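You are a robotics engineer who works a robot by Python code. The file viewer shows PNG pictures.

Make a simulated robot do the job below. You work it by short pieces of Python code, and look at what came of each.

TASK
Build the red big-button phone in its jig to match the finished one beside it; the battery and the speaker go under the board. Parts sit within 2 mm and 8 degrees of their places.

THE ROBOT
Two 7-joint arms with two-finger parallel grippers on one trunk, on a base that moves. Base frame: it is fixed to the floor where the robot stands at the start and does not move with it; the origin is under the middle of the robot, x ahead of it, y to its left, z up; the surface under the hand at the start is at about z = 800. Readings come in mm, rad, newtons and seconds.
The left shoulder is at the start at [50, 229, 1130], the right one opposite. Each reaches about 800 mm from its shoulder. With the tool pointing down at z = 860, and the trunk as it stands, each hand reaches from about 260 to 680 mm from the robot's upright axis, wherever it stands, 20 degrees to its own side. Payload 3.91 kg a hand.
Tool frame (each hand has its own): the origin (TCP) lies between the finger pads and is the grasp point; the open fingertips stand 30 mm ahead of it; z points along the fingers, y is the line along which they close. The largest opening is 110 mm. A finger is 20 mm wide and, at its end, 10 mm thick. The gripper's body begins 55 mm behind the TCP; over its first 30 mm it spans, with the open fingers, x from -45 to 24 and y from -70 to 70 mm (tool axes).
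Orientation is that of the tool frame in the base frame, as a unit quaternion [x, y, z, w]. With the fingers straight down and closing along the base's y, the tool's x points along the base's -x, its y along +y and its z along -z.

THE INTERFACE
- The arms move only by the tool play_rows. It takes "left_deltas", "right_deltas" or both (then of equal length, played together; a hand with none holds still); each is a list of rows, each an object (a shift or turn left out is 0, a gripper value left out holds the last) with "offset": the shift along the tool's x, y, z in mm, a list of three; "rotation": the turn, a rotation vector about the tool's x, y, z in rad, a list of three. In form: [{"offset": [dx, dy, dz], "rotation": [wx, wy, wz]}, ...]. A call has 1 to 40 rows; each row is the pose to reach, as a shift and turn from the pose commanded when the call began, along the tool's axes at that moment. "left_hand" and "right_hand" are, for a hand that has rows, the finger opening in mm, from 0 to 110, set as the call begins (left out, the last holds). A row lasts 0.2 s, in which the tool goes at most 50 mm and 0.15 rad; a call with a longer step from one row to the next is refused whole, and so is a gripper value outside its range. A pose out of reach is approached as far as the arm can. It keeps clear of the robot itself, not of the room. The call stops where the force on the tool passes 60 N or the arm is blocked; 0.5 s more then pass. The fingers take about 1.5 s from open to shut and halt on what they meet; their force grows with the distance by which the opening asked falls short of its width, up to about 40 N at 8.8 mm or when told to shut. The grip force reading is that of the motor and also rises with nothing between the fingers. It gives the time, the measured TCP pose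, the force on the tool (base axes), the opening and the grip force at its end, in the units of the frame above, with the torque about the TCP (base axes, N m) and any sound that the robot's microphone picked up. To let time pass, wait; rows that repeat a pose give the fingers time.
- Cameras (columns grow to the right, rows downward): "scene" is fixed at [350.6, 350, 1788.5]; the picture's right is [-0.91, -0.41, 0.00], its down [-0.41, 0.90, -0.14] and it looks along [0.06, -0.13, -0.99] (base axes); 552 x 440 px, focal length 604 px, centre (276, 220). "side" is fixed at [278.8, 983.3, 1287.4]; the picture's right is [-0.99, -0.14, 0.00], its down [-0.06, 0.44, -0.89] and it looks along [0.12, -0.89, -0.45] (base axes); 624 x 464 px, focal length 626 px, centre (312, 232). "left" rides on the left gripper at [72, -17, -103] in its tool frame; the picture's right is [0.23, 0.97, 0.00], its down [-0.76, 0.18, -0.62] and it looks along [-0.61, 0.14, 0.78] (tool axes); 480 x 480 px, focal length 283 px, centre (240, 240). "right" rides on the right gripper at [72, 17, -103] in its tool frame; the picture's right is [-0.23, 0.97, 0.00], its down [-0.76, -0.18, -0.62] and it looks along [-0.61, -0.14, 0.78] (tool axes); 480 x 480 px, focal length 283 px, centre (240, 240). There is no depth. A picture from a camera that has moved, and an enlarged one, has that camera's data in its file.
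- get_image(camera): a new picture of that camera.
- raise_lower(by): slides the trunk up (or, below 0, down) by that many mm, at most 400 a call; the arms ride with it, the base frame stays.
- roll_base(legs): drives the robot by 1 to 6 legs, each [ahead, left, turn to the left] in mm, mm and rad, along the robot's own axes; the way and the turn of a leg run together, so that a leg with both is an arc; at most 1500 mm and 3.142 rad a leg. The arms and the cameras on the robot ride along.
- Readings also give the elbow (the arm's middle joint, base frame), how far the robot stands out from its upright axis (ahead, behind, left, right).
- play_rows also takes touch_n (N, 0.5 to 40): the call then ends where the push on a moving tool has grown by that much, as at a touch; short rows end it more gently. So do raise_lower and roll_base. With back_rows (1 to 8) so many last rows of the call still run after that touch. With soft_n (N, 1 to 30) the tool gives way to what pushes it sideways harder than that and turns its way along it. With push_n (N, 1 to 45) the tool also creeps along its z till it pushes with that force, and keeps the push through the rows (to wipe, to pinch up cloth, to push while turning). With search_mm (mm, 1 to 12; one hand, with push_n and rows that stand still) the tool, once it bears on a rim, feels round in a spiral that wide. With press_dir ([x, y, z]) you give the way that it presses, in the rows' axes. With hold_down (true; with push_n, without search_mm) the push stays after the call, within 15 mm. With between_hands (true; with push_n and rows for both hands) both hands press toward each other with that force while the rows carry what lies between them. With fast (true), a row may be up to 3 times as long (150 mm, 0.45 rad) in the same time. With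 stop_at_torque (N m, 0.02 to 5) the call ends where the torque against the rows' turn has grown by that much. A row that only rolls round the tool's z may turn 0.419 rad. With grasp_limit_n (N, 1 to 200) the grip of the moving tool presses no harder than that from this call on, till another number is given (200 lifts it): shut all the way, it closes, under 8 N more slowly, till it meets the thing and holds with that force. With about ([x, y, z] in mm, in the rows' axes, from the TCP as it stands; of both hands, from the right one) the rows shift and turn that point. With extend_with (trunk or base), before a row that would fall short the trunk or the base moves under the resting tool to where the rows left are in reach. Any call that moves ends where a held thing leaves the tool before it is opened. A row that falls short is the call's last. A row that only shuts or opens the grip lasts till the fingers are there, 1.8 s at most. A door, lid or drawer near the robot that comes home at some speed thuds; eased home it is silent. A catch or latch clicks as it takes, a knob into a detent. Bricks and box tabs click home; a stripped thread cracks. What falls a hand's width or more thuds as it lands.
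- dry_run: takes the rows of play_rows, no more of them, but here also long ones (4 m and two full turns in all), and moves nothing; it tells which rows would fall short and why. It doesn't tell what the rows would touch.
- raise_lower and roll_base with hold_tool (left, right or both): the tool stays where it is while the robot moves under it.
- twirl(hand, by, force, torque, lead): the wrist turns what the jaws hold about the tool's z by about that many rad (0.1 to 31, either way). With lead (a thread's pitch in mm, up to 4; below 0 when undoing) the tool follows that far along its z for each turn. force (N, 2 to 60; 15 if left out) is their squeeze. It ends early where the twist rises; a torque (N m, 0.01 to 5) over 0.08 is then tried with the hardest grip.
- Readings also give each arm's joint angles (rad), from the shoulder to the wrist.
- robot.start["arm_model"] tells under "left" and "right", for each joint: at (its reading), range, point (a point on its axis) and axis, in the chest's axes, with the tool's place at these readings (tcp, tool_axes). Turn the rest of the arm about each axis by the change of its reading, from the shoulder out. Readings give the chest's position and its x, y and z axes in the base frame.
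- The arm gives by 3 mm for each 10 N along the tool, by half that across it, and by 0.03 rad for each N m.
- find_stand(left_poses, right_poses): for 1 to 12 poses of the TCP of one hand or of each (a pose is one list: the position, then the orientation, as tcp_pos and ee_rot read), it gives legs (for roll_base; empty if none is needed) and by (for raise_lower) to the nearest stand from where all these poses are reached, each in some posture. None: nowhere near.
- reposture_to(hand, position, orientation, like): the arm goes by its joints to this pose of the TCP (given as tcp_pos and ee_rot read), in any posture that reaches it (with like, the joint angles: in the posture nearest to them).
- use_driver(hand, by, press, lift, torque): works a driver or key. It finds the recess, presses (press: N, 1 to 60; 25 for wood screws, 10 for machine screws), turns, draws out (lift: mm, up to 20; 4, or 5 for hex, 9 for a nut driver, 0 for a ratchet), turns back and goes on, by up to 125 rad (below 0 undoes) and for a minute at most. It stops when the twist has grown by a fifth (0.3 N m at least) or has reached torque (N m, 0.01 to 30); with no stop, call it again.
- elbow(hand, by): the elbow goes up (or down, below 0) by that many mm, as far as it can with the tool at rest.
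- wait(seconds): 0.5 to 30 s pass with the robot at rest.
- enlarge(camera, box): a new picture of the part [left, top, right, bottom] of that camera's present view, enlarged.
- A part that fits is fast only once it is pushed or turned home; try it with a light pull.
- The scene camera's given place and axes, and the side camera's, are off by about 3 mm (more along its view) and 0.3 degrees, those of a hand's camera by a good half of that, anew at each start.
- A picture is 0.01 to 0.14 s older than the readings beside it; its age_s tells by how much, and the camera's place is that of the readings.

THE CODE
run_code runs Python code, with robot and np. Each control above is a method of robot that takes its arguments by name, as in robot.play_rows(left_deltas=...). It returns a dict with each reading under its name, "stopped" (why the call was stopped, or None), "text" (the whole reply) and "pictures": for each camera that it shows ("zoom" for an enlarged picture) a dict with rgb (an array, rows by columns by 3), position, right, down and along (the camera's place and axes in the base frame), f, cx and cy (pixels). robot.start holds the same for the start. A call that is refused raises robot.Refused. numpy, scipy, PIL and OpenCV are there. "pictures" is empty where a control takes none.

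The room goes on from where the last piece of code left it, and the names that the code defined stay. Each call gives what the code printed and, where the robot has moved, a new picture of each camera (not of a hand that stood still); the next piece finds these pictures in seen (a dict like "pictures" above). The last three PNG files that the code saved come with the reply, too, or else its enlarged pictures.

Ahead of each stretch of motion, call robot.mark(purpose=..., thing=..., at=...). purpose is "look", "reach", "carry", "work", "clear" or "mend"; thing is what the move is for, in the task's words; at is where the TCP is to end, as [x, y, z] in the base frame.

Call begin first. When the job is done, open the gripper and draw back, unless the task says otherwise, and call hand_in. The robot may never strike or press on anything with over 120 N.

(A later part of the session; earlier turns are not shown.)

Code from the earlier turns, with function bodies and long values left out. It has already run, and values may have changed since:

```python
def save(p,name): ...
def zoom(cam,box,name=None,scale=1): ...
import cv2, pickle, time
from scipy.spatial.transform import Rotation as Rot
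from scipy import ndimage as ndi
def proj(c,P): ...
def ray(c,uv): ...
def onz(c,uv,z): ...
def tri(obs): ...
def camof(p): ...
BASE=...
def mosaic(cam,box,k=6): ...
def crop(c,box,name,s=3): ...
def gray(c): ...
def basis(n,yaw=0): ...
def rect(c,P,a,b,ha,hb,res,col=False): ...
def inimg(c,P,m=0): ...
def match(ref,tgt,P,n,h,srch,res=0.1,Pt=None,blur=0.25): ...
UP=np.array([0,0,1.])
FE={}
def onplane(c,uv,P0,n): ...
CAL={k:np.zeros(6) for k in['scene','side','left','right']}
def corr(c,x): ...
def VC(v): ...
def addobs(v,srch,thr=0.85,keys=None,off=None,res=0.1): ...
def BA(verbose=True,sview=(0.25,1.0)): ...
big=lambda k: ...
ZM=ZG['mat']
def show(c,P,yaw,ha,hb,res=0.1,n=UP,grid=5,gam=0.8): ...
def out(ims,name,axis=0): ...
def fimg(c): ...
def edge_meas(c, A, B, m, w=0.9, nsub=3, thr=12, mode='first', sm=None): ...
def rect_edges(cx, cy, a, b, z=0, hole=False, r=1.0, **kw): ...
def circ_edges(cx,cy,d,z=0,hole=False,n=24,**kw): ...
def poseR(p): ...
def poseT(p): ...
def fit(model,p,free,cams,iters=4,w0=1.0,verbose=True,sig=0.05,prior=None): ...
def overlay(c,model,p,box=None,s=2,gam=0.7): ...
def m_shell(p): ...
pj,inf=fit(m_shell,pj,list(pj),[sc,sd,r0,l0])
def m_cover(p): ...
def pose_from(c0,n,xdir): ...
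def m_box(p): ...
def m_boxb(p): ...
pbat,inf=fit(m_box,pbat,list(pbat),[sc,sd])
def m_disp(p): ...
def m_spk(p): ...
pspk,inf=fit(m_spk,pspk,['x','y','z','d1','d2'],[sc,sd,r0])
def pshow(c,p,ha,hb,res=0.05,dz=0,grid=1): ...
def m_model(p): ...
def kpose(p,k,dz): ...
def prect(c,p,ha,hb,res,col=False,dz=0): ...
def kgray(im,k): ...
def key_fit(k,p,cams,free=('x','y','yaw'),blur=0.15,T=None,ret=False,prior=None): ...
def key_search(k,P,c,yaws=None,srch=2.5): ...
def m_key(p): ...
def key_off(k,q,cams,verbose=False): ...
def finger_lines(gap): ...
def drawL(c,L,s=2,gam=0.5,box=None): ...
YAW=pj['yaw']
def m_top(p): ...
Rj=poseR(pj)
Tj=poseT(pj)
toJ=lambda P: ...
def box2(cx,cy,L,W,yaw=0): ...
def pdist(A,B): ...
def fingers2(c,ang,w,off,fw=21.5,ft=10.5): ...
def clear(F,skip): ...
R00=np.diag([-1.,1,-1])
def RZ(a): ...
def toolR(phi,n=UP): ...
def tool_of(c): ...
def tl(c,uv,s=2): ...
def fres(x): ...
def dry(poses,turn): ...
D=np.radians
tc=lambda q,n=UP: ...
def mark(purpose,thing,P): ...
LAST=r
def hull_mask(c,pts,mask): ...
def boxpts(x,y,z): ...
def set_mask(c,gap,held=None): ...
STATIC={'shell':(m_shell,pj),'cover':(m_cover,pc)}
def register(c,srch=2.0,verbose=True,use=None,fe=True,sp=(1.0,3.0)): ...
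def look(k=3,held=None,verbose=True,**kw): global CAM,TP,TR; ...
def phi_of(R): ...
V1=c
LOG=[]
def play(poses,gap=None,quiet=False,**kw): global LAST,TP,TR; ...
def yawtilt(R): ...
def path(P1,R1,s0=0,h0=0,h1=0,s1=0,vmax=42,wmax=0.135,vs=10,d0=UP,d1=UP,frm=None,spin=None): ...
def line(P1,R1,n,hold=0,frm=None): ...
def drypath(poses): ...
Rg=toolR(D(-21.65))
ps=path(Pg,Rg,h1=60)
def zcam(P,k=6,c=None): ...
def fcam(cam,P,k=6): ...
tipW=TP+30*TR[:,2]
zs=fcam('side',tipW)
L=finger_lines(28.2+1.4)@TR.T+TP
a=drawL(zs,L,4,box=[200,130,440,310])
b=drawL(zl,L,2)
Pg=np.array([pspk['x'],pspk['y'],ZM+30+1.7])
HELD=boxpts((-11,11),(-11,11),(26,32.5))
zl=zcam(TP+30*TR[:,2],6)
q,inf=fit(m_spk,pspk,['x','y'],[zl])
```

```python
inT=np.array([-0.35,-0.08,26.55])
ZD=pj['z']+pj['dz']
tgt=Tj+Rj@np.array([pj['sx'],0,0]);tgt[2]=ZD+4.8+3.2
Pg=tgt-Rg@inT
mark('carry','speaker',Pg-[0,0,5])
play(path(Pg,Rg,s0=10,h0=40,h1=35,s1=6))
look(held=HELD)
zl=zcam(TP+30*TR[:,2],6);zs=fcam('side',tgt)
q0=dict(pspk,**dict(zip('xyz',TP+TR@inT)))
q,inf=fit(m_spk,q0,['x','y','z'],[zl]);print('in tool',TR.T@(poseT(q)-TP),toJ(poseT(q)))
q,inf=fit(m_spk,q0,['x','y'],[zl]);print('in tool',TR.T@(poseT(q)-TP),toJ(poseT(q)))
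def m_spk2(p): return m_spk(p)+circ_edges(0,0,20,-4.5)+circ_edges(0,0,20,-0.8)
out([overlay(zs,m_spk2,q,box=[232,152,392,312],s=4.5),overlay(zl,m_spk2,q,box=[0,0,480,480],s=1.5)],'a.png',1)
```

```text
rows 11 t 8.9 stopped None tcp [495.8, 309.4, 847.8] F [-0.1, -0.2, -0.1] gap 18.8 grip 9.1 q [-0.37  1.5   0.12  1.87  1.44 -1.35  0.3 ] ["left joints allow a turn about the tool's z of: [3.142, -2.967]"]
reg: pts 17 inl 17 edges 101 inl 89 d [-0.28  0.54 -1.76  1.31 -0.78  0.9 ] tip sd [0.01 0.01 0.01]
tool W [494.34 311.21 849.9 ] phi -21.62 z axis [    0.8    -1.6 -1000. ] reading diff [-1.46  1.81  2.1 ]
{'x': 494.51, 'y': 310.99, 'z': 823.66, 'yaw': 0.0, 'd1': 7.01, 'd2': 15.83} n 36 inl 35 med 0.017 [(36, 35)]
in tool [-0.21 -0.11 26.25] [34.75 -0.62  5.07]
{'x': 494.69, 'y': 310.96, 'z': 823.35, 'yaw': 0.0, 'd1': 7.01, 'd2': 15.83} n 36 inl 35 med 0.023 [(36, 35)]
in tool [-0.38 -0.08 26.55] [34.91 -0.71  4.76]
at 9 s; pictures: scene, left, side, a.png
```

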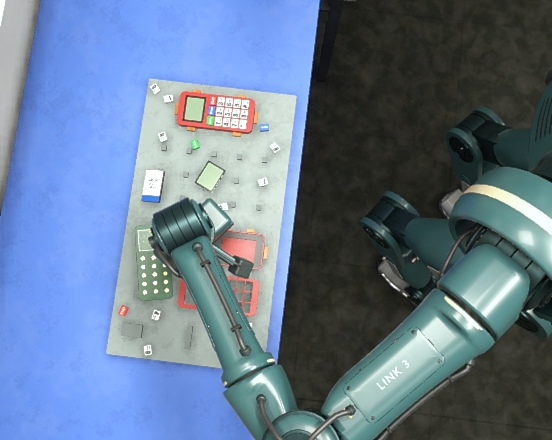

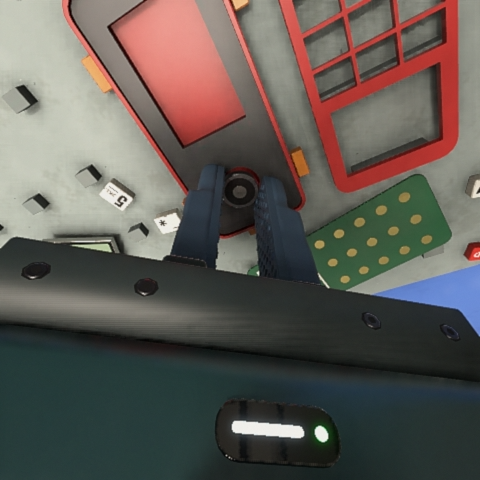

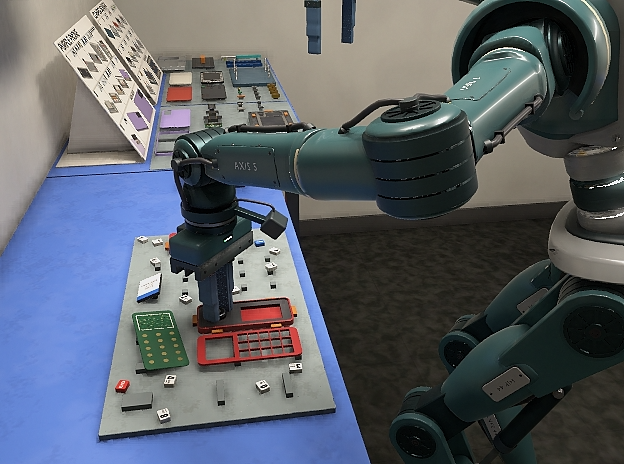

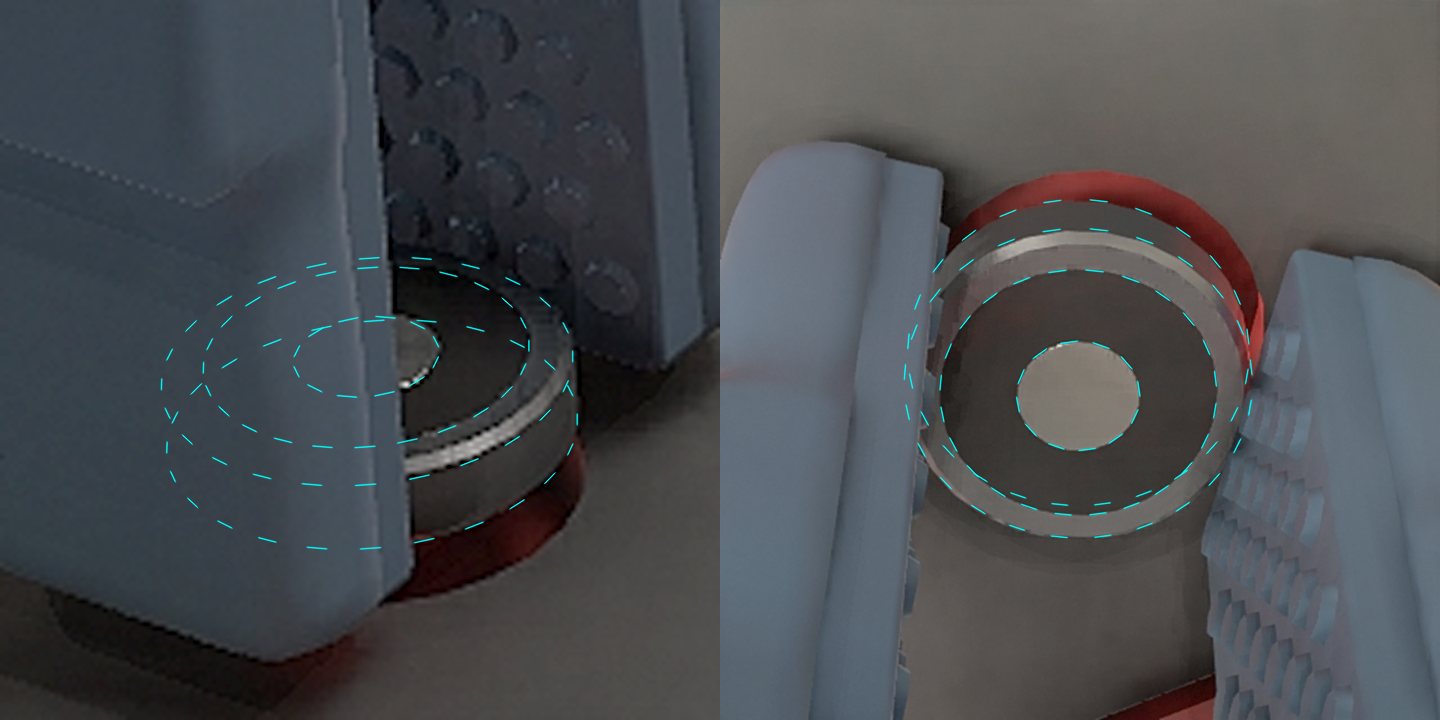

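```python
inT=np.array([-0.25,-0.1,26.32])
def lower(P1,R1,n=4,hold=0,**kw):
    P0,Ra=TP.copy(),TR.copy();rv=Rot.from_matrix(Ra.T@R1).as_rotvec();o=[]
    for i in range(1,n+1):
        t=i/n;f=3*t*t-2*t**3;g=min(1,2*t)
        p=P0+(P1-P0)*g;p[2]=P0[2]+(P1[2]-P0[2])*f
        o.append((p,Ra@Rot.from_rotvec(rv*g).as_matrix()))
    return play(o+[o[-1]]*hold,**kw)
Pg=tgt-Rg@inT;Pg[2]=ZD+30+0.4
lower(Pg,Rg,4)
print('aim',Pg)
look(held=HELD)
zl=zcam(TP+30*TR[:,2],6)
q0=dict(pspk,**dict(zip('xyz',TP+TR@inT)))
q,inf=fit(m_spk,q0,['x','y','z'],[zl]);print('in tool',TR.T@(poseT(q)-TP),toJ(poseT(q)))
out(overlay(zl,m_spk2,q,box=[0,0,480,480],s=1),'a.png')
```

```text
rows 4 t 9.9 stopped None tcp [497.8, 310.5, 846.0] F [0.0, 0.0, -0.9] gap 18.8 grip 8.8 q [-0.38  1.54  0.09  1.86  1.46 -1.31  0.3 ] ["left joints allow a turn about the tool's z of: [3.316, -2.967]"]
aim [494.34 311.83 846.56]
reg: pts 15 inl 15 edges 95 inl 76 d [-0.6   0.21 -1.95  0.69 -0.57  1.1 ] tip sd [0.01 0.01 0.01]
tool W [495.2  312.39 847.52] phi -21.64 z axis [    0.7    -0.  -1000. ] reading diff [-2.6   1.89  1.52]
{'x': 495.39, 'y': 312.21, 'z': 821.25, 'yaw': 0.0, 'd1': 7.01, 'd2': 15.83} n 36 inl 35 med 0.016 [(36, 35)]
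in tool [-0.22 -0.1  26.27] [35.95  0.28  2.66]
at 10 s; pictures: scene, side, a.png
```

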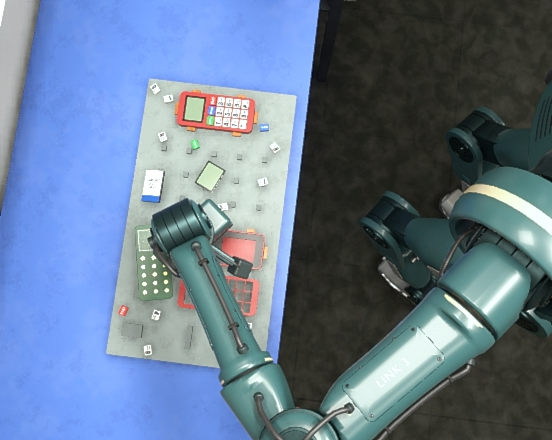

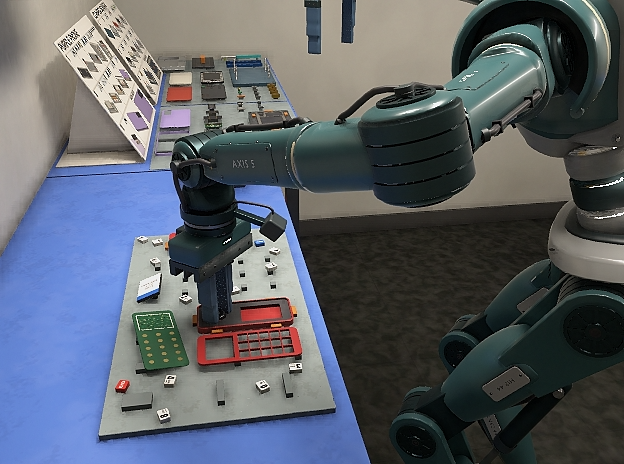

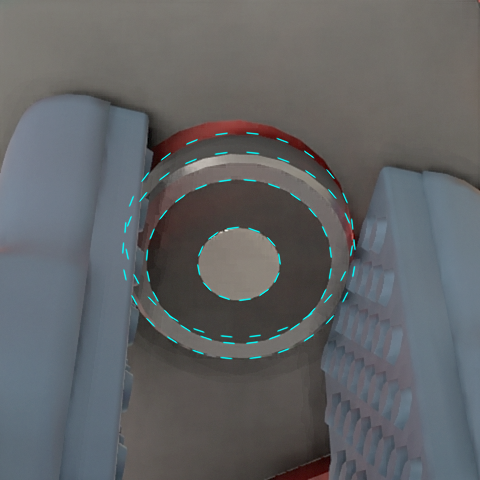

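```python
np.set_printoptions(precision=3)
for e in LOG:
    r=e['r'];print(e['n'],r['clock'],np.array(r['left_joint angles']),r['left_elbow'],r['chest position'],None if e['cam'] is None else e['cam']['C'],r['trunk travel left (down, up)'])
print(CAM['raw']['C'])
np.set_printoptions(precision=2)
print(LAST['text'])
```

```text
10 3.7 [-1.096  2.531  0.614  1.866  1.831 -0.85   0.967] [414.3, 260.7, 1230.8] [-0.2, 0.8, 1129.7] None [-350.0, 153.0]
3 4.5 [-1.121  2.539  0.606  1.859  1.813 -0.826  0.977] [417.6, 260.9, 1229.3] [-0.2, 0.7, 1129.7] None [-350.0, 153.0]
3 6.1 [-1.121  2.539  0.606  1.859  1.812 -0.826  0.977] [417.6, 260.9, 1229.3] [-0.2, 0.7, 1129.7] None [-350.0, 153.0]
11 8.9 [-0.368  1.501  0.117  1.869  1.436 -1.351  0.298] [255.5, 477.7, 1104.7] [-0.2, -0.8, 1130.8] None [-350.0, 153.0]
4 9.9 [-0.382  1.538  0.094  1.862  1.459 -1.306  0.3  ] [263.0, 476.5, 1115.8] [-0.5, -1.3, 1130.8] None [-350.0, 153.0]
[423.8 323.1 947.3]
clock: 9.9
left_tcp_pos: [497.8, 310.5, 846.0]
left_ee_rot: [0.187, 0.982, -0.002, -0.001]
left_force: [0.0, 0.0, -0.9]
left_torque: [0.03, 0.01, 0.01]
left_finger_gap: 18.8
left_gripper_force: 8.8
left_joint angles: [-0.382, 1.538, 0.094, 1.862, 1.459, -1.306, 0.3]
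left_elbow: [263.0, 476.5, 1115.8]
right_tcp_pos: [397.4, -126.8, 1118.0]
right_ee_rot: [0.189, 0.982, 0.0, 0.0]
right_force: [-0.5, -0.4, -0.4]
right_torque: [-0.01, 0.0, 0.02]
right_finger_gap: 109.9
right_gripper_force: 0.1
right_joint angles: [1.759, 0.103, -1.232, 1.461, -1.414, 1.941, -1.723]
right_elbow: [237.5, -354.9, 1197.3]
left joints allow a turn about the tool's z of: [3.316, -2.967]
trunk travel left (down, up): [-350.0, 153.0]
robot x, y, heading: [2.0, -1.4, -0.375]
stands out: [461.0, 295.0, 595.0, 306.0]
chest position: [-0.5, -1.3, 1130.8]
chest axes: [[0.9295, -0.3689, -0.0001], [0.3689, 0.9295, 0.0002], [0.0, -0.0003, 1.0]]
at 10 s; pictures: none, as the robot has not moved
```

```python
def heldspk():
    zl=zcam(TP+30*TR[:,2],6)
    q0=dict(pspk,**dict(zip('xyz',TP+TR@inT)))
    q,inf=fit(m_spk,q0,['x','y','z'],[zl],verbose=False);print('in tool',TR.T@(poseT(q)-TP),'J',toJ(poseT(q)))
    out(overlay(zl,m_spk2,q,box=[0,0,480,480],s=1),'a.png')
Pg=tgt-TR@inT;Pg[2]=ZD+30+0.5
lower(Pg,TR,3);print('aim',Pg,LAST['left_elbow'])
look(held=HELD);heldspk()
```

```text
rows 3 t 10.6 stopped None tcp [494.7, 310.9, 844.0] F [0.1, 1.0, 1.9] gap 18.8 grip 8.6 q [-0.39  1.52  0.11  1.87  1.44 -1.32  0.3 ] ["left joints allow a turn about the tool's z of: [3.316, -2.967]"]
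aim [494.32 311.83 846.66] [259.3, 475.4, 1112.3]
reg: pts 15 inl 15 edges 100 inl 80 d [-0.36 -0.57 -0.26 -0.32 -0.59  0.75] tip sd [0.01 0.01 0.01]
tool W [493.93 312.14 846.66] phi -21.60 z axis [    1.2    -0.6 -1000. ] reading diff [-0.77  1.24  2.66]
in tool [-0.46 -0.05 26.65] J [34.89  0.3   1.41]
at 11 s; pictures: scene, side, a.png
```

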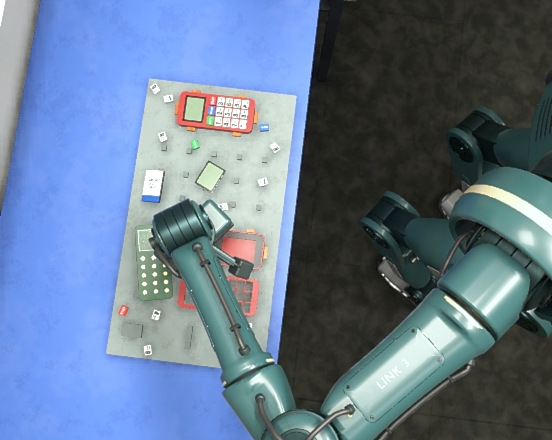

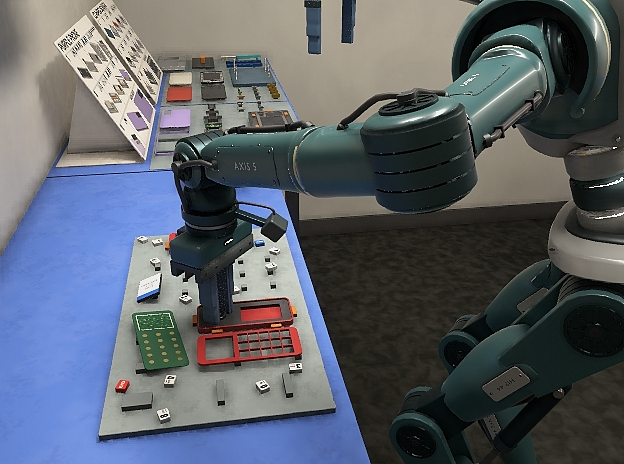

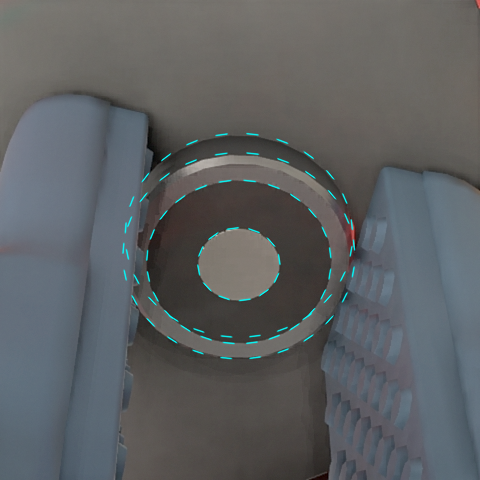

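```python
def release(gap,thing,up=16):
    P1=TP+UP*up;mark('clear',thing,P1)
    return play([(TP.copy(),TR.copy())]+line(P1,TR,3),gap=gap)
release(24.5,'speaker')
look()
q0=dict(pspk,x=tgt[0],y=tgt[1],z=ZD-0.1)
zl=zcam(poseT(q0),6)
q,inf=fit(m_spk,q0,['x','y','z'],[zl]);print('J',toJ(poseT(q)),'deck',pj['dz'])
out(overlay(zl,m_spk,q,box=[0,0,480,480],s=1.3),'a.png')
```

```text
rows 4 t 12.0 stopped None tcp [496.5, 310.2, 858.7] F [-1.5, -0.4, 0.5] gap 24.6 grip 0.1 q [-0.39  1.47  0.2   1.88  1.42 -1.42  0.29] ["left joints allow a turn about the tool's z of: [3.142, -2.967]"]
reg: pts 18 inl 14 edges 121 inl 65 d [-1.27 -0.24 -0.67 -2.59 -2.27 -1.23] tip sd [0.01 0.01 0.02]
tool W [494.49 311.39 861.9 ] phi -21.54 z axis [   -0.9     2.  -1000. ] reading diff [-2.01  1.19  3.2 ]
{'x': 494.8, 'y': 311.91, 'z': 816.14, 'yaw': 0.0, 'd1': 7.01, 'd2': 15.83} n 36 inl 36 med 0.009 [(36, 36)]
J [35.3   0.17 -2.46] deck -2.4346242863046856
at 12 s; pictures: scene, left, side, a.png
```

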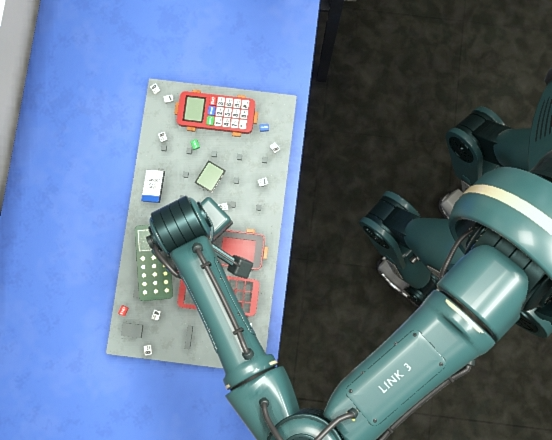

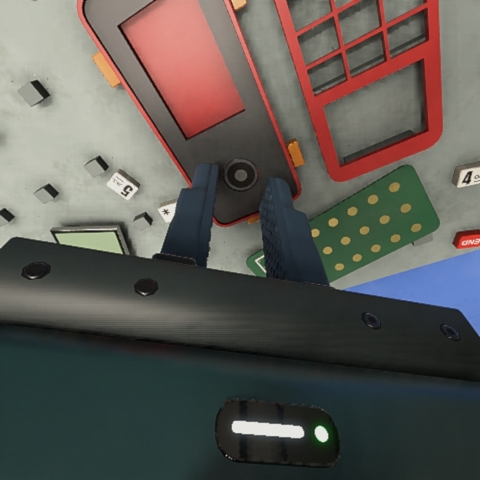

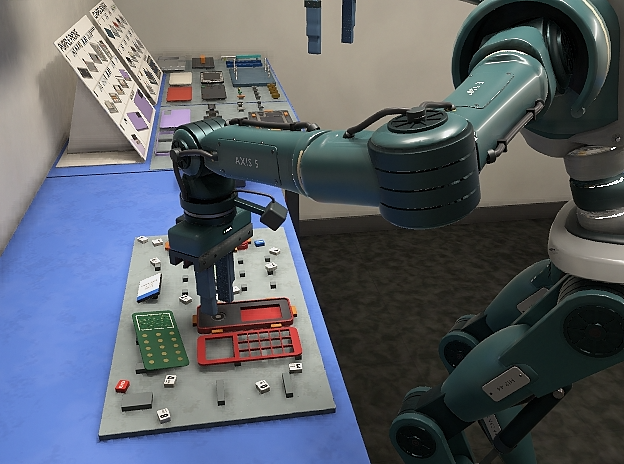

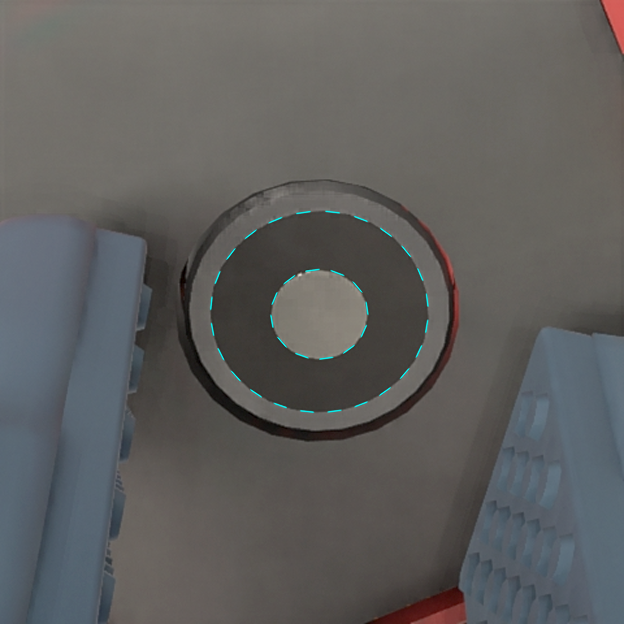

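```python
_look=look
def look(*a,**k):
    time.sleep(1.0);return _look(*a,**k)
look()
for nm in set(CAM['EN']): 
    e=CAM['e2'][CAM['EN']==nm];print(nm,len(e),np.median(abs(e)).round(3))
print([(k,round(float(e),2)) for k,e in CAM['PO']])
c2=register(set_mask(corr(CAM['raw'],CAL['left']),24.6),use=[k for k in STATIC if k!='shell'])
q,inf=fit(m_shell,pj,['x','y','yaw'],[c2]);print(toJ(poseT(q)))
out(overlay(CAM,m_shell,pj,s=1),'a.png')
```

```text
reg: pts 18 inl 14 edges 121 inl 65 d [-1.24 -0.25 -0.68 -2.5  -2.16 -1.17] tip sd [0.01 0.01 0.02]
tool W [494.49 311.4  861.91] phi -21.55 z axis [   -0.9     1.9 -1000. ] reading diff [-2.01  1.2   3.21]
post6 8 0.052
post10 8 0.136
shell 51 0.092
post9 8 0.072
cover 44 0.055
post8 2 0.179
[('k5', 0.09), ('pad10', 0.07), ('pad11', 0.06), ('pad20', 0.06), ('pad21', 0.05), ('pad22', 0.02), ('pad30', 0.0), ('pad31', 0.05), ('pad32', 0.04), ('pad40', 0.03), ('pad41', 0.03), ('pad42', 0.02), ('d18', 0.11), ('d20', 0.05), ('d36', 0.18), ('d44', 0.15), ('d46', 0.17), ('d59', 0.04)]
reg: pts 18 inl 18 edges 70 inl 58 d [-0.73 -0.79 -0.74  0.65  0.03 -0.68] tip sd [0.01 0.01 0.01]
{'x': 461.42, 'y': 301.47, 'z': 818.59, 'yaw': 17.36, 'L': 125.56, 'W': 57.16, 'Li': 121.75, 'Wi': 53.84, 'bx': -21.93, 'bL': 53.7, 'bW': 34.76, 'dz': -2.43, 'sx': 34.97, 'sD': 20.65} n 53 inl 49 med 0.015 [(53, 49)]
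[0.33 0.24 0.  ]
at 12 s; pictures: a.png
```

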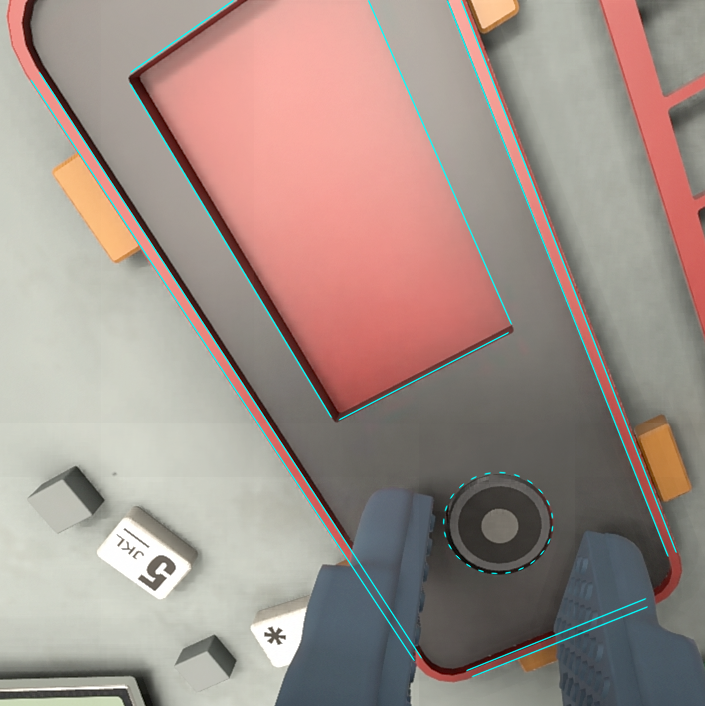

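```python
print(LAST['left_elbow'],LAST['left_joint angles'])
sc,sd,l0,r0=[VC(v) for v in['sc0','sd0','l0','r0']]
pj0=dict(pj);pj.update(x=q['x'],y=q['y'],yaw=q['yaw'])
STATIC.pop('shell')
def m_blk(p): return rect_edges(0,0,p['L'],p['W'],0,r=1.2,nsub=2)
def fromJ(u,v,z): 
    P=Tj+Rj@np.array([u,v,0.]);P[2]=z;return P
for nm,(u,v,L_,W_,h) in dict(e1=(66,0,5.4,19.4,6),e2=(-66,0,5.4,19.4,6),s1=(37.7,32,13.4,5.4,6),s2=(-37.7,32,13.4,5.4,6),s3=(37.7,-32,13.4,5.4,6),s4=(-37.7,-32,13.4,5.4,6),rA=(-38,147.7,7.7,35.7,7),rB=(37.7,147.7,7.7,35.7,7),bk=(129,147.7,31.7,19.7,7)).items():
    P=fromJ(u,v,ZM+h);cams=[sc,sd,V1]+([l0] if v>0 else [r0])
    q,inf=fit(m_blk,dict(x=P[0],y=P[1],z=P[2],yaw=YAW,L=L_,W=W_),['x','y','z','L','W'],cams,verbose=False)
    print(nm,toJ(poseT(q))[:2],round(q['z']-ZM,2),round(q['L'],2),round(q['W'],2),inf['n'],inf['inl']);STATIC[nm]=(m_blk,q)
# more specks, from the closer view of the hand camera
def add_specks(c,tag,thr=7):
    res_=0.12;P=fromJ(40,-40,ZM);a,b,n=basis(UP,YAW)
    im=rect(c,P,a,b,122,225,res_,True);cm=dict(c,img=c['mask'],g=c['mask'].astype(np.float32));mk_=rect(cm,P,a,b,122,225,res_)>0.99
    g=im.astype(np.float32).mean(2);dog=cv2.GaussianBlur(g,(0,0),2)-cv2.medianBlur(g.astype(np.uint8),31)
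    md=cv2.medianBlur(im,21);hsv=cv2.cvtColor(md,cv2.COLOR_RGB2HSV);gm=cv2.GaussianBlur(md.astype(np.float32).mean(2),(0,0),2)
    gr=np.hypot(*np.gradient(gm))
    ok=((hsv[...,1]<45)&(hsv[...,2]>90)&(hsv[...,2]<225)&mk_&(gr<1.2)).astype(np.uint8);ok=cv2.erode(ok,np.ones((45,45)))
    A=np.abs(dog)*ok;mx=(A==ndi.maximum_filter(A,31))&(A>thr);n=0
    old=np.array([f['P'] for f in FE.values() if f['grp']=='mat' and f.get('good')])
    for j,i in np.argwhere(mx):
        Q=P+a*(i-(g.shape[1]-1)/2)*res_+b*(j-(g.shape[0]-1)/2)*res_
        if np.linalg.norm(old-Q,axis=1).min()<2: continue
        FE[f'd{tag}_{n}']=dict(P=Q,n=UP,h=2.0,grp='mat',good=True,ref=c);n+=1
    return n
print(add_specks(V1,'v1'))
def look2(*a,**k):
    c=look(*a,**k);q,inf=fit(m_shell,pj,['x','y','yaw'],[c],verbose=False)
    if inf and inf['inl']>15: pj.update(x=q['x'],y=q['y'],yaw=q['yaw']);print('shell',toJ(poseT(pj))[:2],round(np.degrees(pj['yaw']-YAW),2),inf['n'],inf['inl'])
    return c
look2()
out(cv2.resize(CAM['img'],None,fx=0.25,fy=0.25),'a.png')
```

```text
[249.5, 479.1, 1097.8] [-0.394, 1.47, 0.204, 1.881, 1.422, -1.417, 0.293]
e1 [66.29  0.07] 6.03 5.04 19.04 32 27
e2 [-66.32   0.12] 6.0 5.06 19.03 32 28
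s1 [37.96 32.41] 6.01 13.05 5.07 32 30
s2 [-37.95  32.44] 6.0 13.05 5.08 32 30
s3 [ 37.94 -32.27] 6.03 13.04 5.05 27 25
s4 [-37.97 -32.24] 6.01 13.05 5.05 28 26
rA [-37.95 147.88] 6.68 7.73 35.68 23 21
rB [ 37.9  147.84] 6.81 7.74 35.75 31 25
bk [128.77 147.82] 6.8 31.5 20.21 31 24
11
reg: pts 18 inl 18 edges 88 inl 76 d [-0.73 -0.8  -0.74  0.73  0.05 -0.72] tip sd [0.01 0.01 0.01]
tool W [494.38 311.65 861.85] phi -21.60 z axis [    2.     -0.6 -1000. ] reading diff [-2.12  1.45  3.15]
shell [0.33 0.24] -0.12 54 50
at 12 s; pictures: a.png
```

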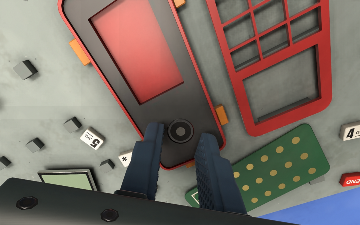

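```python
nbat=poseR(pbat)[:,2]
Rg=toolR(pbat['yaw']-np.pi/2,nbat);Pgrasp=poseT(pbat)+nbat*(30-3.0)
print(Rg.T@poseR(pbat))
ps=path(Pgrasp+nbat*12,Rg,h0=25,h1=30,s1=4,d1=nbat)
print(len(ps),drypath(ps),min(p[2] for p,_ in ps)-30-ZM)
mark('reach','battery',Pgrasp)
play(ps,gap=61)
look()
q,inf=fit(m_box,pbat,['x','y','z','yaw','rx','ry'],[CAM])
print('err in tool',TR.T@(Pgrasp+nbat*12-TP))
zl=zcam(poseT(pbat),3);out(drawL(zl,finger_lines(62.4)@Rg.T+Pgrasp,1.3),'a.png')
```

```text
[[ 0.  1.  0.]
 [ 1.  0. -0.]
 [-0.  0. -1.]]
9 every row is in reach 17.017319081262713
rows 9 t 14.6 stopped None tcp [624.7, 261.1, 854.8] F [-0.4, 0.0, 0.4] gap 60.6 grip 0.1 q [ 1.04  0.83 -0.77  0.81  1.24 -1.93  0.52] ["left joints allow a turn about the tool's z of: [3.491, -2.443]"]
reg: pts 24 inl 22 edges 45 inl 33 d [ 0.89 -1.41 -0.19  3.74 -0.1  -0.84] tip sd [0.01 0.01 0.03]
tool W [623.22 261.79 856.11] phi 15.89 z axis [-351.6 -102.1 -930.6] reading diff [-1.48  0.69  1.31]
{'x': 610.85, 'y': 258.55, 'z': 820.21, 'yaw': 106.35, 'rx': -6.4, 'ry': 20.19, 'L': 52.0, 'W': 33.02} n 20 inl 20 med 0.008 [(20, 20)]
err in tool [-1.18  0.7  -1.04]
at 15 s; pictures: scene, left, side, a.png
```

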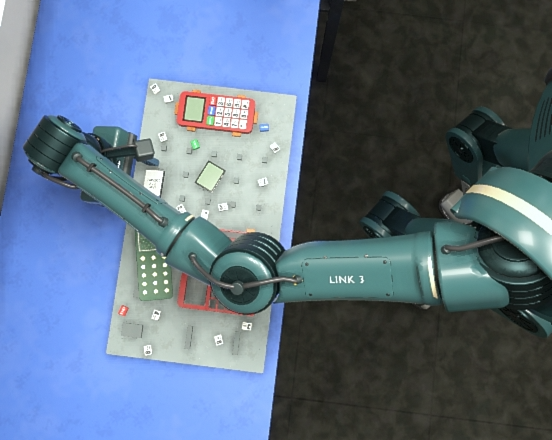

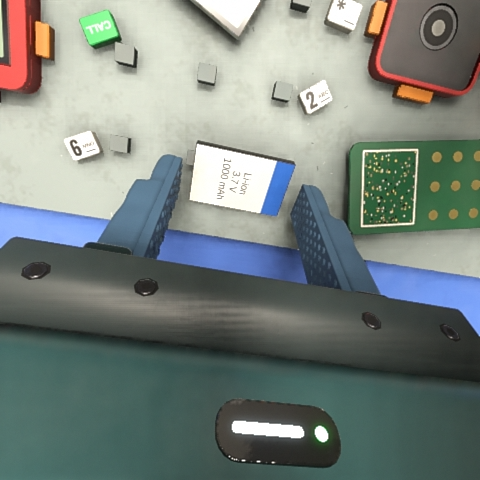

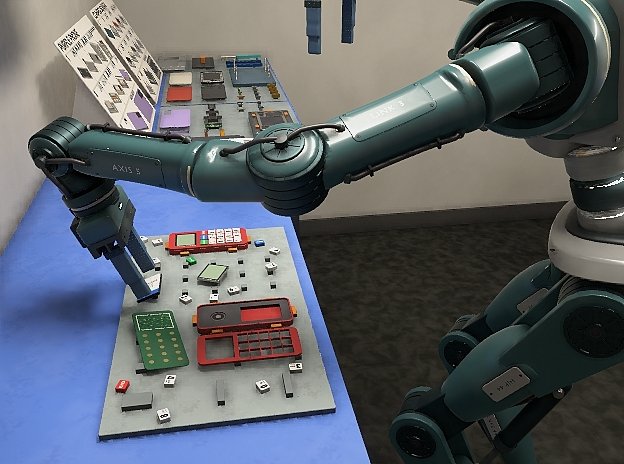

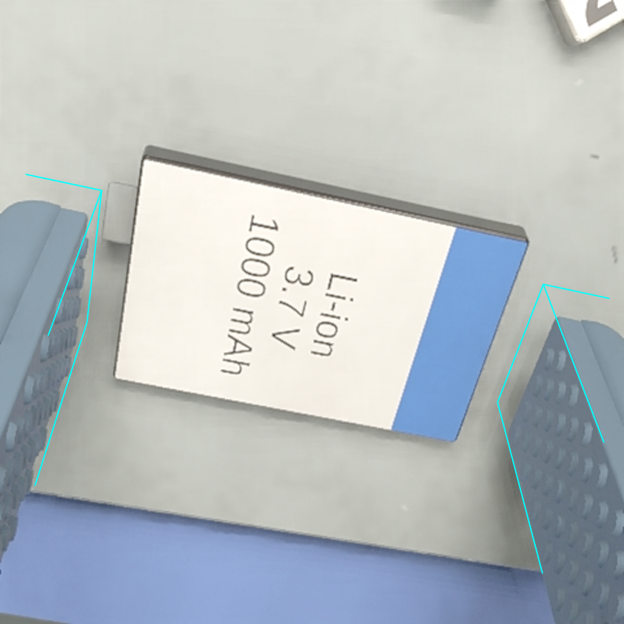

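```python
def approach(P1,R1,n=4,**kw):
    # lateral correction in the first half, advance along the tool axis eased
    P0,Ra=TP.copy(),TR.copy();rv=Rot.from_matrix(Ra.T@R1).as_rotvec();z=R1[:,2];d=P1-P0;da=z*(d@z);dl=d-da;o=[]
    for i in range(1,n+1):
        t=i/n;f=3*t*t-2*t**3;g=min(1,2*t)
        o.append((P0+dl*g+da*f,Ra@Rot.from_rotvec(rv*g).as_matrix()))
    return play(o,**kw)
approach(Pgrasp,Rg,4)
look()
print('err in tool',TR.T@(Pgrasp-TP),'rot',np.degrees(Rot.from_matrix(TR.T@Rg).as_rotvec()),LAST['left_elbow'])
out(cv2.resize(CAM['img'],None,fx=0.25,fy=0.25),'a.png')
```

```text
rows 4 t 15.8 stopped None tcp [623.2, 261.3, 842.4] F [1.0, -0.1, -0.1] gap 60.6 grip 0.0 q [ 1.01  0.83 -0.76  0.81  1.25 -1.9   0.53] ["left joints allow a turn about the tool's z of: [3.491, -2.443]"]
reg: pts 0 inl 0 edges 23 inl 20 d [ 0.84 -0.93 -0.59  2.48  0.92 -0.39] tip sd [0.06 0.06 0.1 ]
tool W [622.   263.82 845.2 ] phi 16.33 z axis [-346.2 -114.4 -931.1] reading diff [-1.2   2.52  2.8 ]
err in tool [ 2.24 -1.69  0.61] rot [-0.3   0.08 -0.09] [393.7, 327.2, 1029.2]
at 16 s; pictures: scene, left, side, a.png
```

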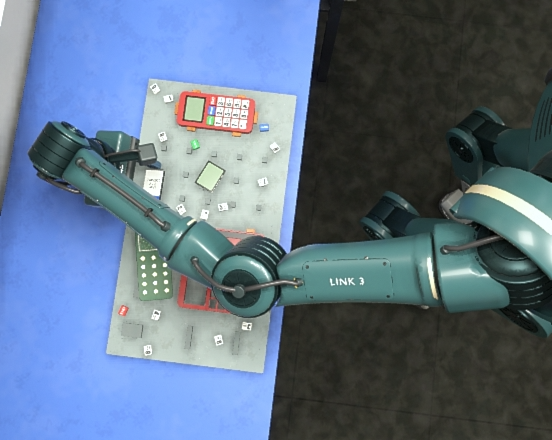

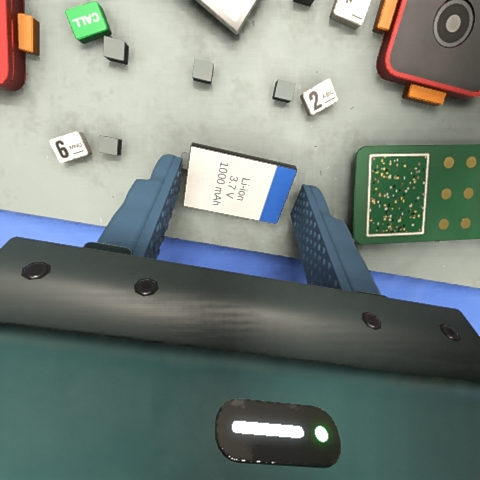

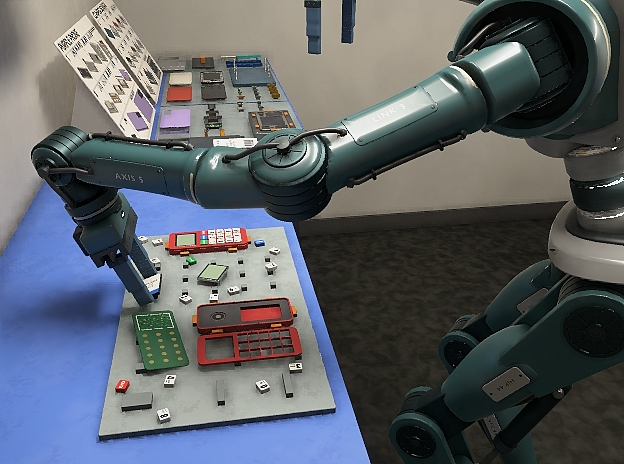

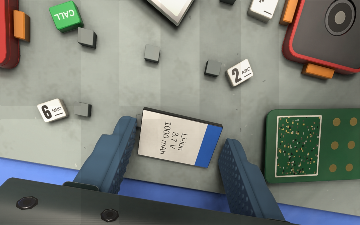

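```python
def _look(k=3,held=None,verbose=True,raw=None,**kw):
    global CAM,TP,TR
    if raw is None: raw=mosaic('left',[0,0,480,300],k)
    c=set_mask(corr(raw,CAL['left']+DMEAN),LAST['left_finger_gap'],held)
    c1=register(c,srch=4.5,verbose=False,**kw)
    c1=set_mask(c1,LAST['left_finger_gap'],held)
    CAM=register(c1,srch=1.0,verbose=verbose,**kw);CAM['raw']=raw;CAM['d']=c1['d']+CAM['d']
    err=tool_of(CAM)[0]-TP
    TP,TR=tool_of(CAM)
    if verbose: print('tool W',TP,'phi %.2f'%phi_of(TR),'off aim',err,'reading diff',TP-LAST['left_tcp_pos'],'d',CAM['d'])
    return CAM
DMEAN=np.array([-0.5,-0.3,-1.2,0.5,-0.6,0])
look(raw=CAM['raw'])
print('err in tool',TR.T@(Pgrasp-TP),'rot',np.degrees(Rot.from_matrix(TR.T@Rg).as_rotvec()))
q,inf=fit(m_box,pbat,['x','y','z','yaw','rx','ry'],[CAM]);print(TR.T@(poseT(q)-TP))
out(overlay(CAM,m_box,pbat,s=1),'a.png')
```

```text
reg: pts 19 inl 17 edges 43 inl 33 d [ 0.02 -0.01 -0.01  0.1   0.08  0.1 ] tip sd [0.01 0.01 0.03]
tool W [620.7  263.31 845.13] phi 16.30 off aim [-1.3  -0.51 -0.07] reading diff [-2.5   2.01  2.73] d [ 1.41 -1.99  0.28  2.04  0.77 -1.39]
err in tool [ 0.97 -1.58  0.04] rot [-0.23  0.07 -0.11]
{'x': 610.85, 'y': 258.57, 'z': 820.3, 'yaw': 106.33, 'rx': -6.46, 'ry': 20.24, 'L': 52.0, 'W': 33.02} n 20 inl 20 med 0.005 [(20, 20)]
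[ 0.98 -1.48 27.07]
at 16 s; pictures: a.png
```

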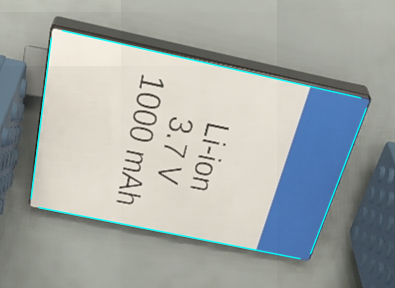

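```python
play([(TP,TR)]*2,gap=50,grasp_limit_n=8)
for k in FE:
    if k.startswith('bt'): FE[k]['gone']=True
HELD=boxpts((-19,19),(-28,28),(26,33))
look(held=HELD)
def rel(q): 
    R=TR.T@poseR(q);return TR.T@(poseT(q)-TP),R
def absq(q,rp):
    P=TP+TR@rp[0];R=TR@rp[1];return dict(q,**pose_from(P,R[:,2],R[:,0]))
def relinfo(rp):
    n=rp[1][:,2];x=rp[1][:,0];return 'in tool %s tilt %s yaw %.2f'%(rp[0],np.degrees(n[:2]),np.degrees(np.arctan2(x[1],x[0])))
zl=zcam(TP+27*TR[:,2],3);set_mask(zl,LAST['left_finger_gap']);zl.pop('mask')
q,inf=fit(m_box,dict(pbat,**dict(zip('xyz',poseT(pbat)+TR[:,1]*1.5))),['x','y','z','yaw','rx','ry'],[zl]);RP=rel(q);print(relinfo(RP))
out(overlay(zl,m_box,q,s=1.5),'a.png')
```

```text
rows 2 t 16.7 stopped None tcp [623.3, 261.2, 842.4] F [-0.4, 0.3, -0.2] gap 52.5 grip 6.8 q [ 1.01  0.83 -0.76  0.81  1.25 -1.9   0.53] ["left joints allow a turn about the tool's z of: [3.491, -2.443]"]
reg: pts 16 inl 13 edges 40 inl 31 d [ 0.01 -0.   -0.    0.07  0.02  0.06] tip sd [0.01 0.01 0.03]
tool W [620.85 263.05 845.04] phi 16.28 off aim [ 0.15 -0.26 -0.09] reading diff [-2.45  1.85  2.64] d [ 1.26 -2.13  0.33  2.32  0.54 -1.64]
{'x': 610.75, 'y': 259.72, 'z': 820.28, 'yaw': 106.18, 'rx': -6.29, 'ry': 19.88, 'L': 52.0, 'W': 33.02} n 20 inl 20 med 0.011 [(20, 20)]
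in tool [ 0.88 -0.06 26.93] tilt [ 0.5 -0.2] yaw 90.07
at 17 s; pictures: scene, left, side, a.png
```

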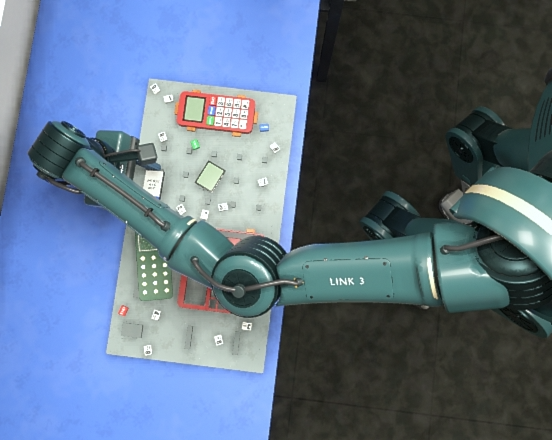

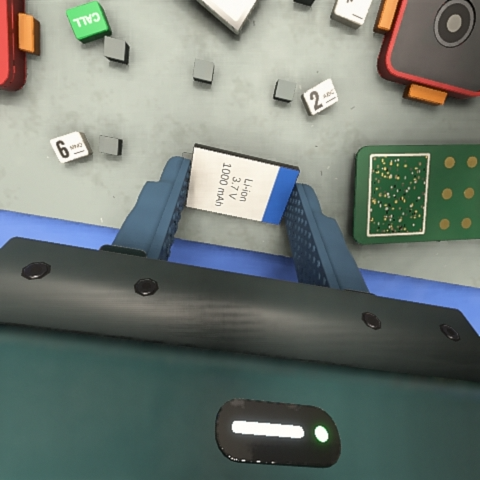

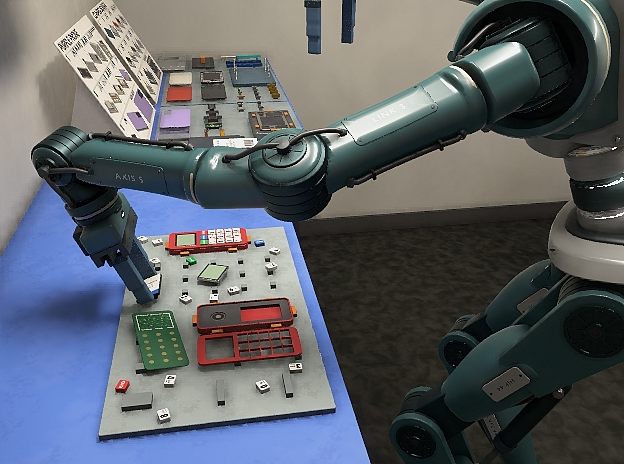

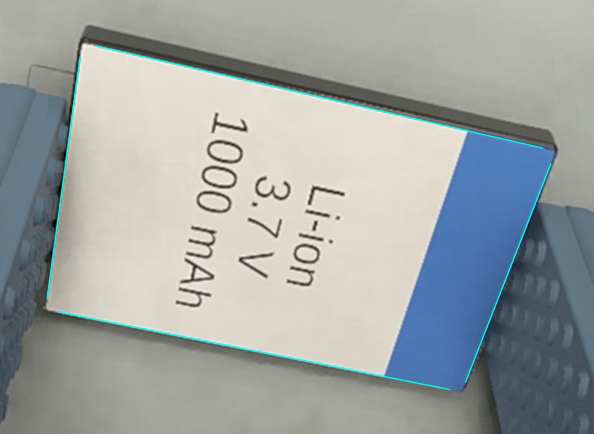

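```python
def tool_for(Ptop,yaw,rp,level_tool=False):
    R=RZ(yaw)@rp[1].T
    if level_tool: R=toolR(yawtilt(R)[0])
    return Ptop-R@rp[0],R
def inS(u,v,z,p=None):
    p=pj if p is None else p
    P=poseT(p)+poseR(p)@np.array([u,v,0.]);P[2]=z;return P
P1,R1=tool_for(inS(pj['bx'],0,ZD+4.8+2.5),pj['yaw'],RP)
ps=path(P1,R1,s0=10,h0=35,h1=30,s1=12);print(len(ps),drypath(ps))
mark('carry','battery',P1-[0,0,4])
play(ps)
look2(held=HELD)
def heldbox(q0,model,k=3,free=('x','y','z','yaw','rx','ry'),mask=False,**kw):
    global RP
    zl=zcam(TP+TR@RP[0],k)
    if mask: set_mask(zl,LAST['left_finger_gap'])
    q,inf=fit(model,absq(q0,RP),list(free),[zl],verbose=False,**kw);RP=rel(q)
    print(relinfo(RP),inf['n'],inf['inl'],'| in shell',poseR(pj).T@(poseT(q)-poseT(pj)),'yaw %.2f'%np.degrees(q['yaw']-pj['yaw']),'tilt',np.degrees([q['rx'],q['ry']]),'elbow',LAST['left_elbow'])
    out(overlay(zl,model,q,box=[0,0,480,480],s=1),'a.png');return q
heldbox(pbat,m_box)
```

```text
17 every row is in reach
rows 17 t 20.5 stopped None tcp [443.1, 291.9, 850.5] F [0.5, -0.6, -0.7] gap 52.5 grip 6.3 q [ 0.48  1.7  -0.88  2.09  1.48 -1.18 -0.43] ["left joints allow a turn about the tool's z of: [2.443, -3.316]"]
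reg: pts 9 inl 8 edges 76 inl 67 d [-0.01  0.    0.01 -0.04 -0.07 -0.05] tip sd [0.01 0.01 0.03]
tool W [441.23 292.74 852.11] phi -72.05 off aim [ 0.25 -1.17  1.74] reading diff [-1.87  0.84  1.61] d [-1.88  1.14 -0.1  -0.21  0.14 -1.26]
shell [0.33 0.2 ] -0.1 44 40
in tool [ 0.79 -0.04 27.02] tilt [ 0.73 -0.17] yaw 90.13 20 19 | in shell [-22.22  -1.44   6.5 ] yaw 0.44 tilt [-0.75  0.2 ] elbow [245.0, 483.5, 1159.8]
at 21 s; pictures: scene, left, side, a.png
```

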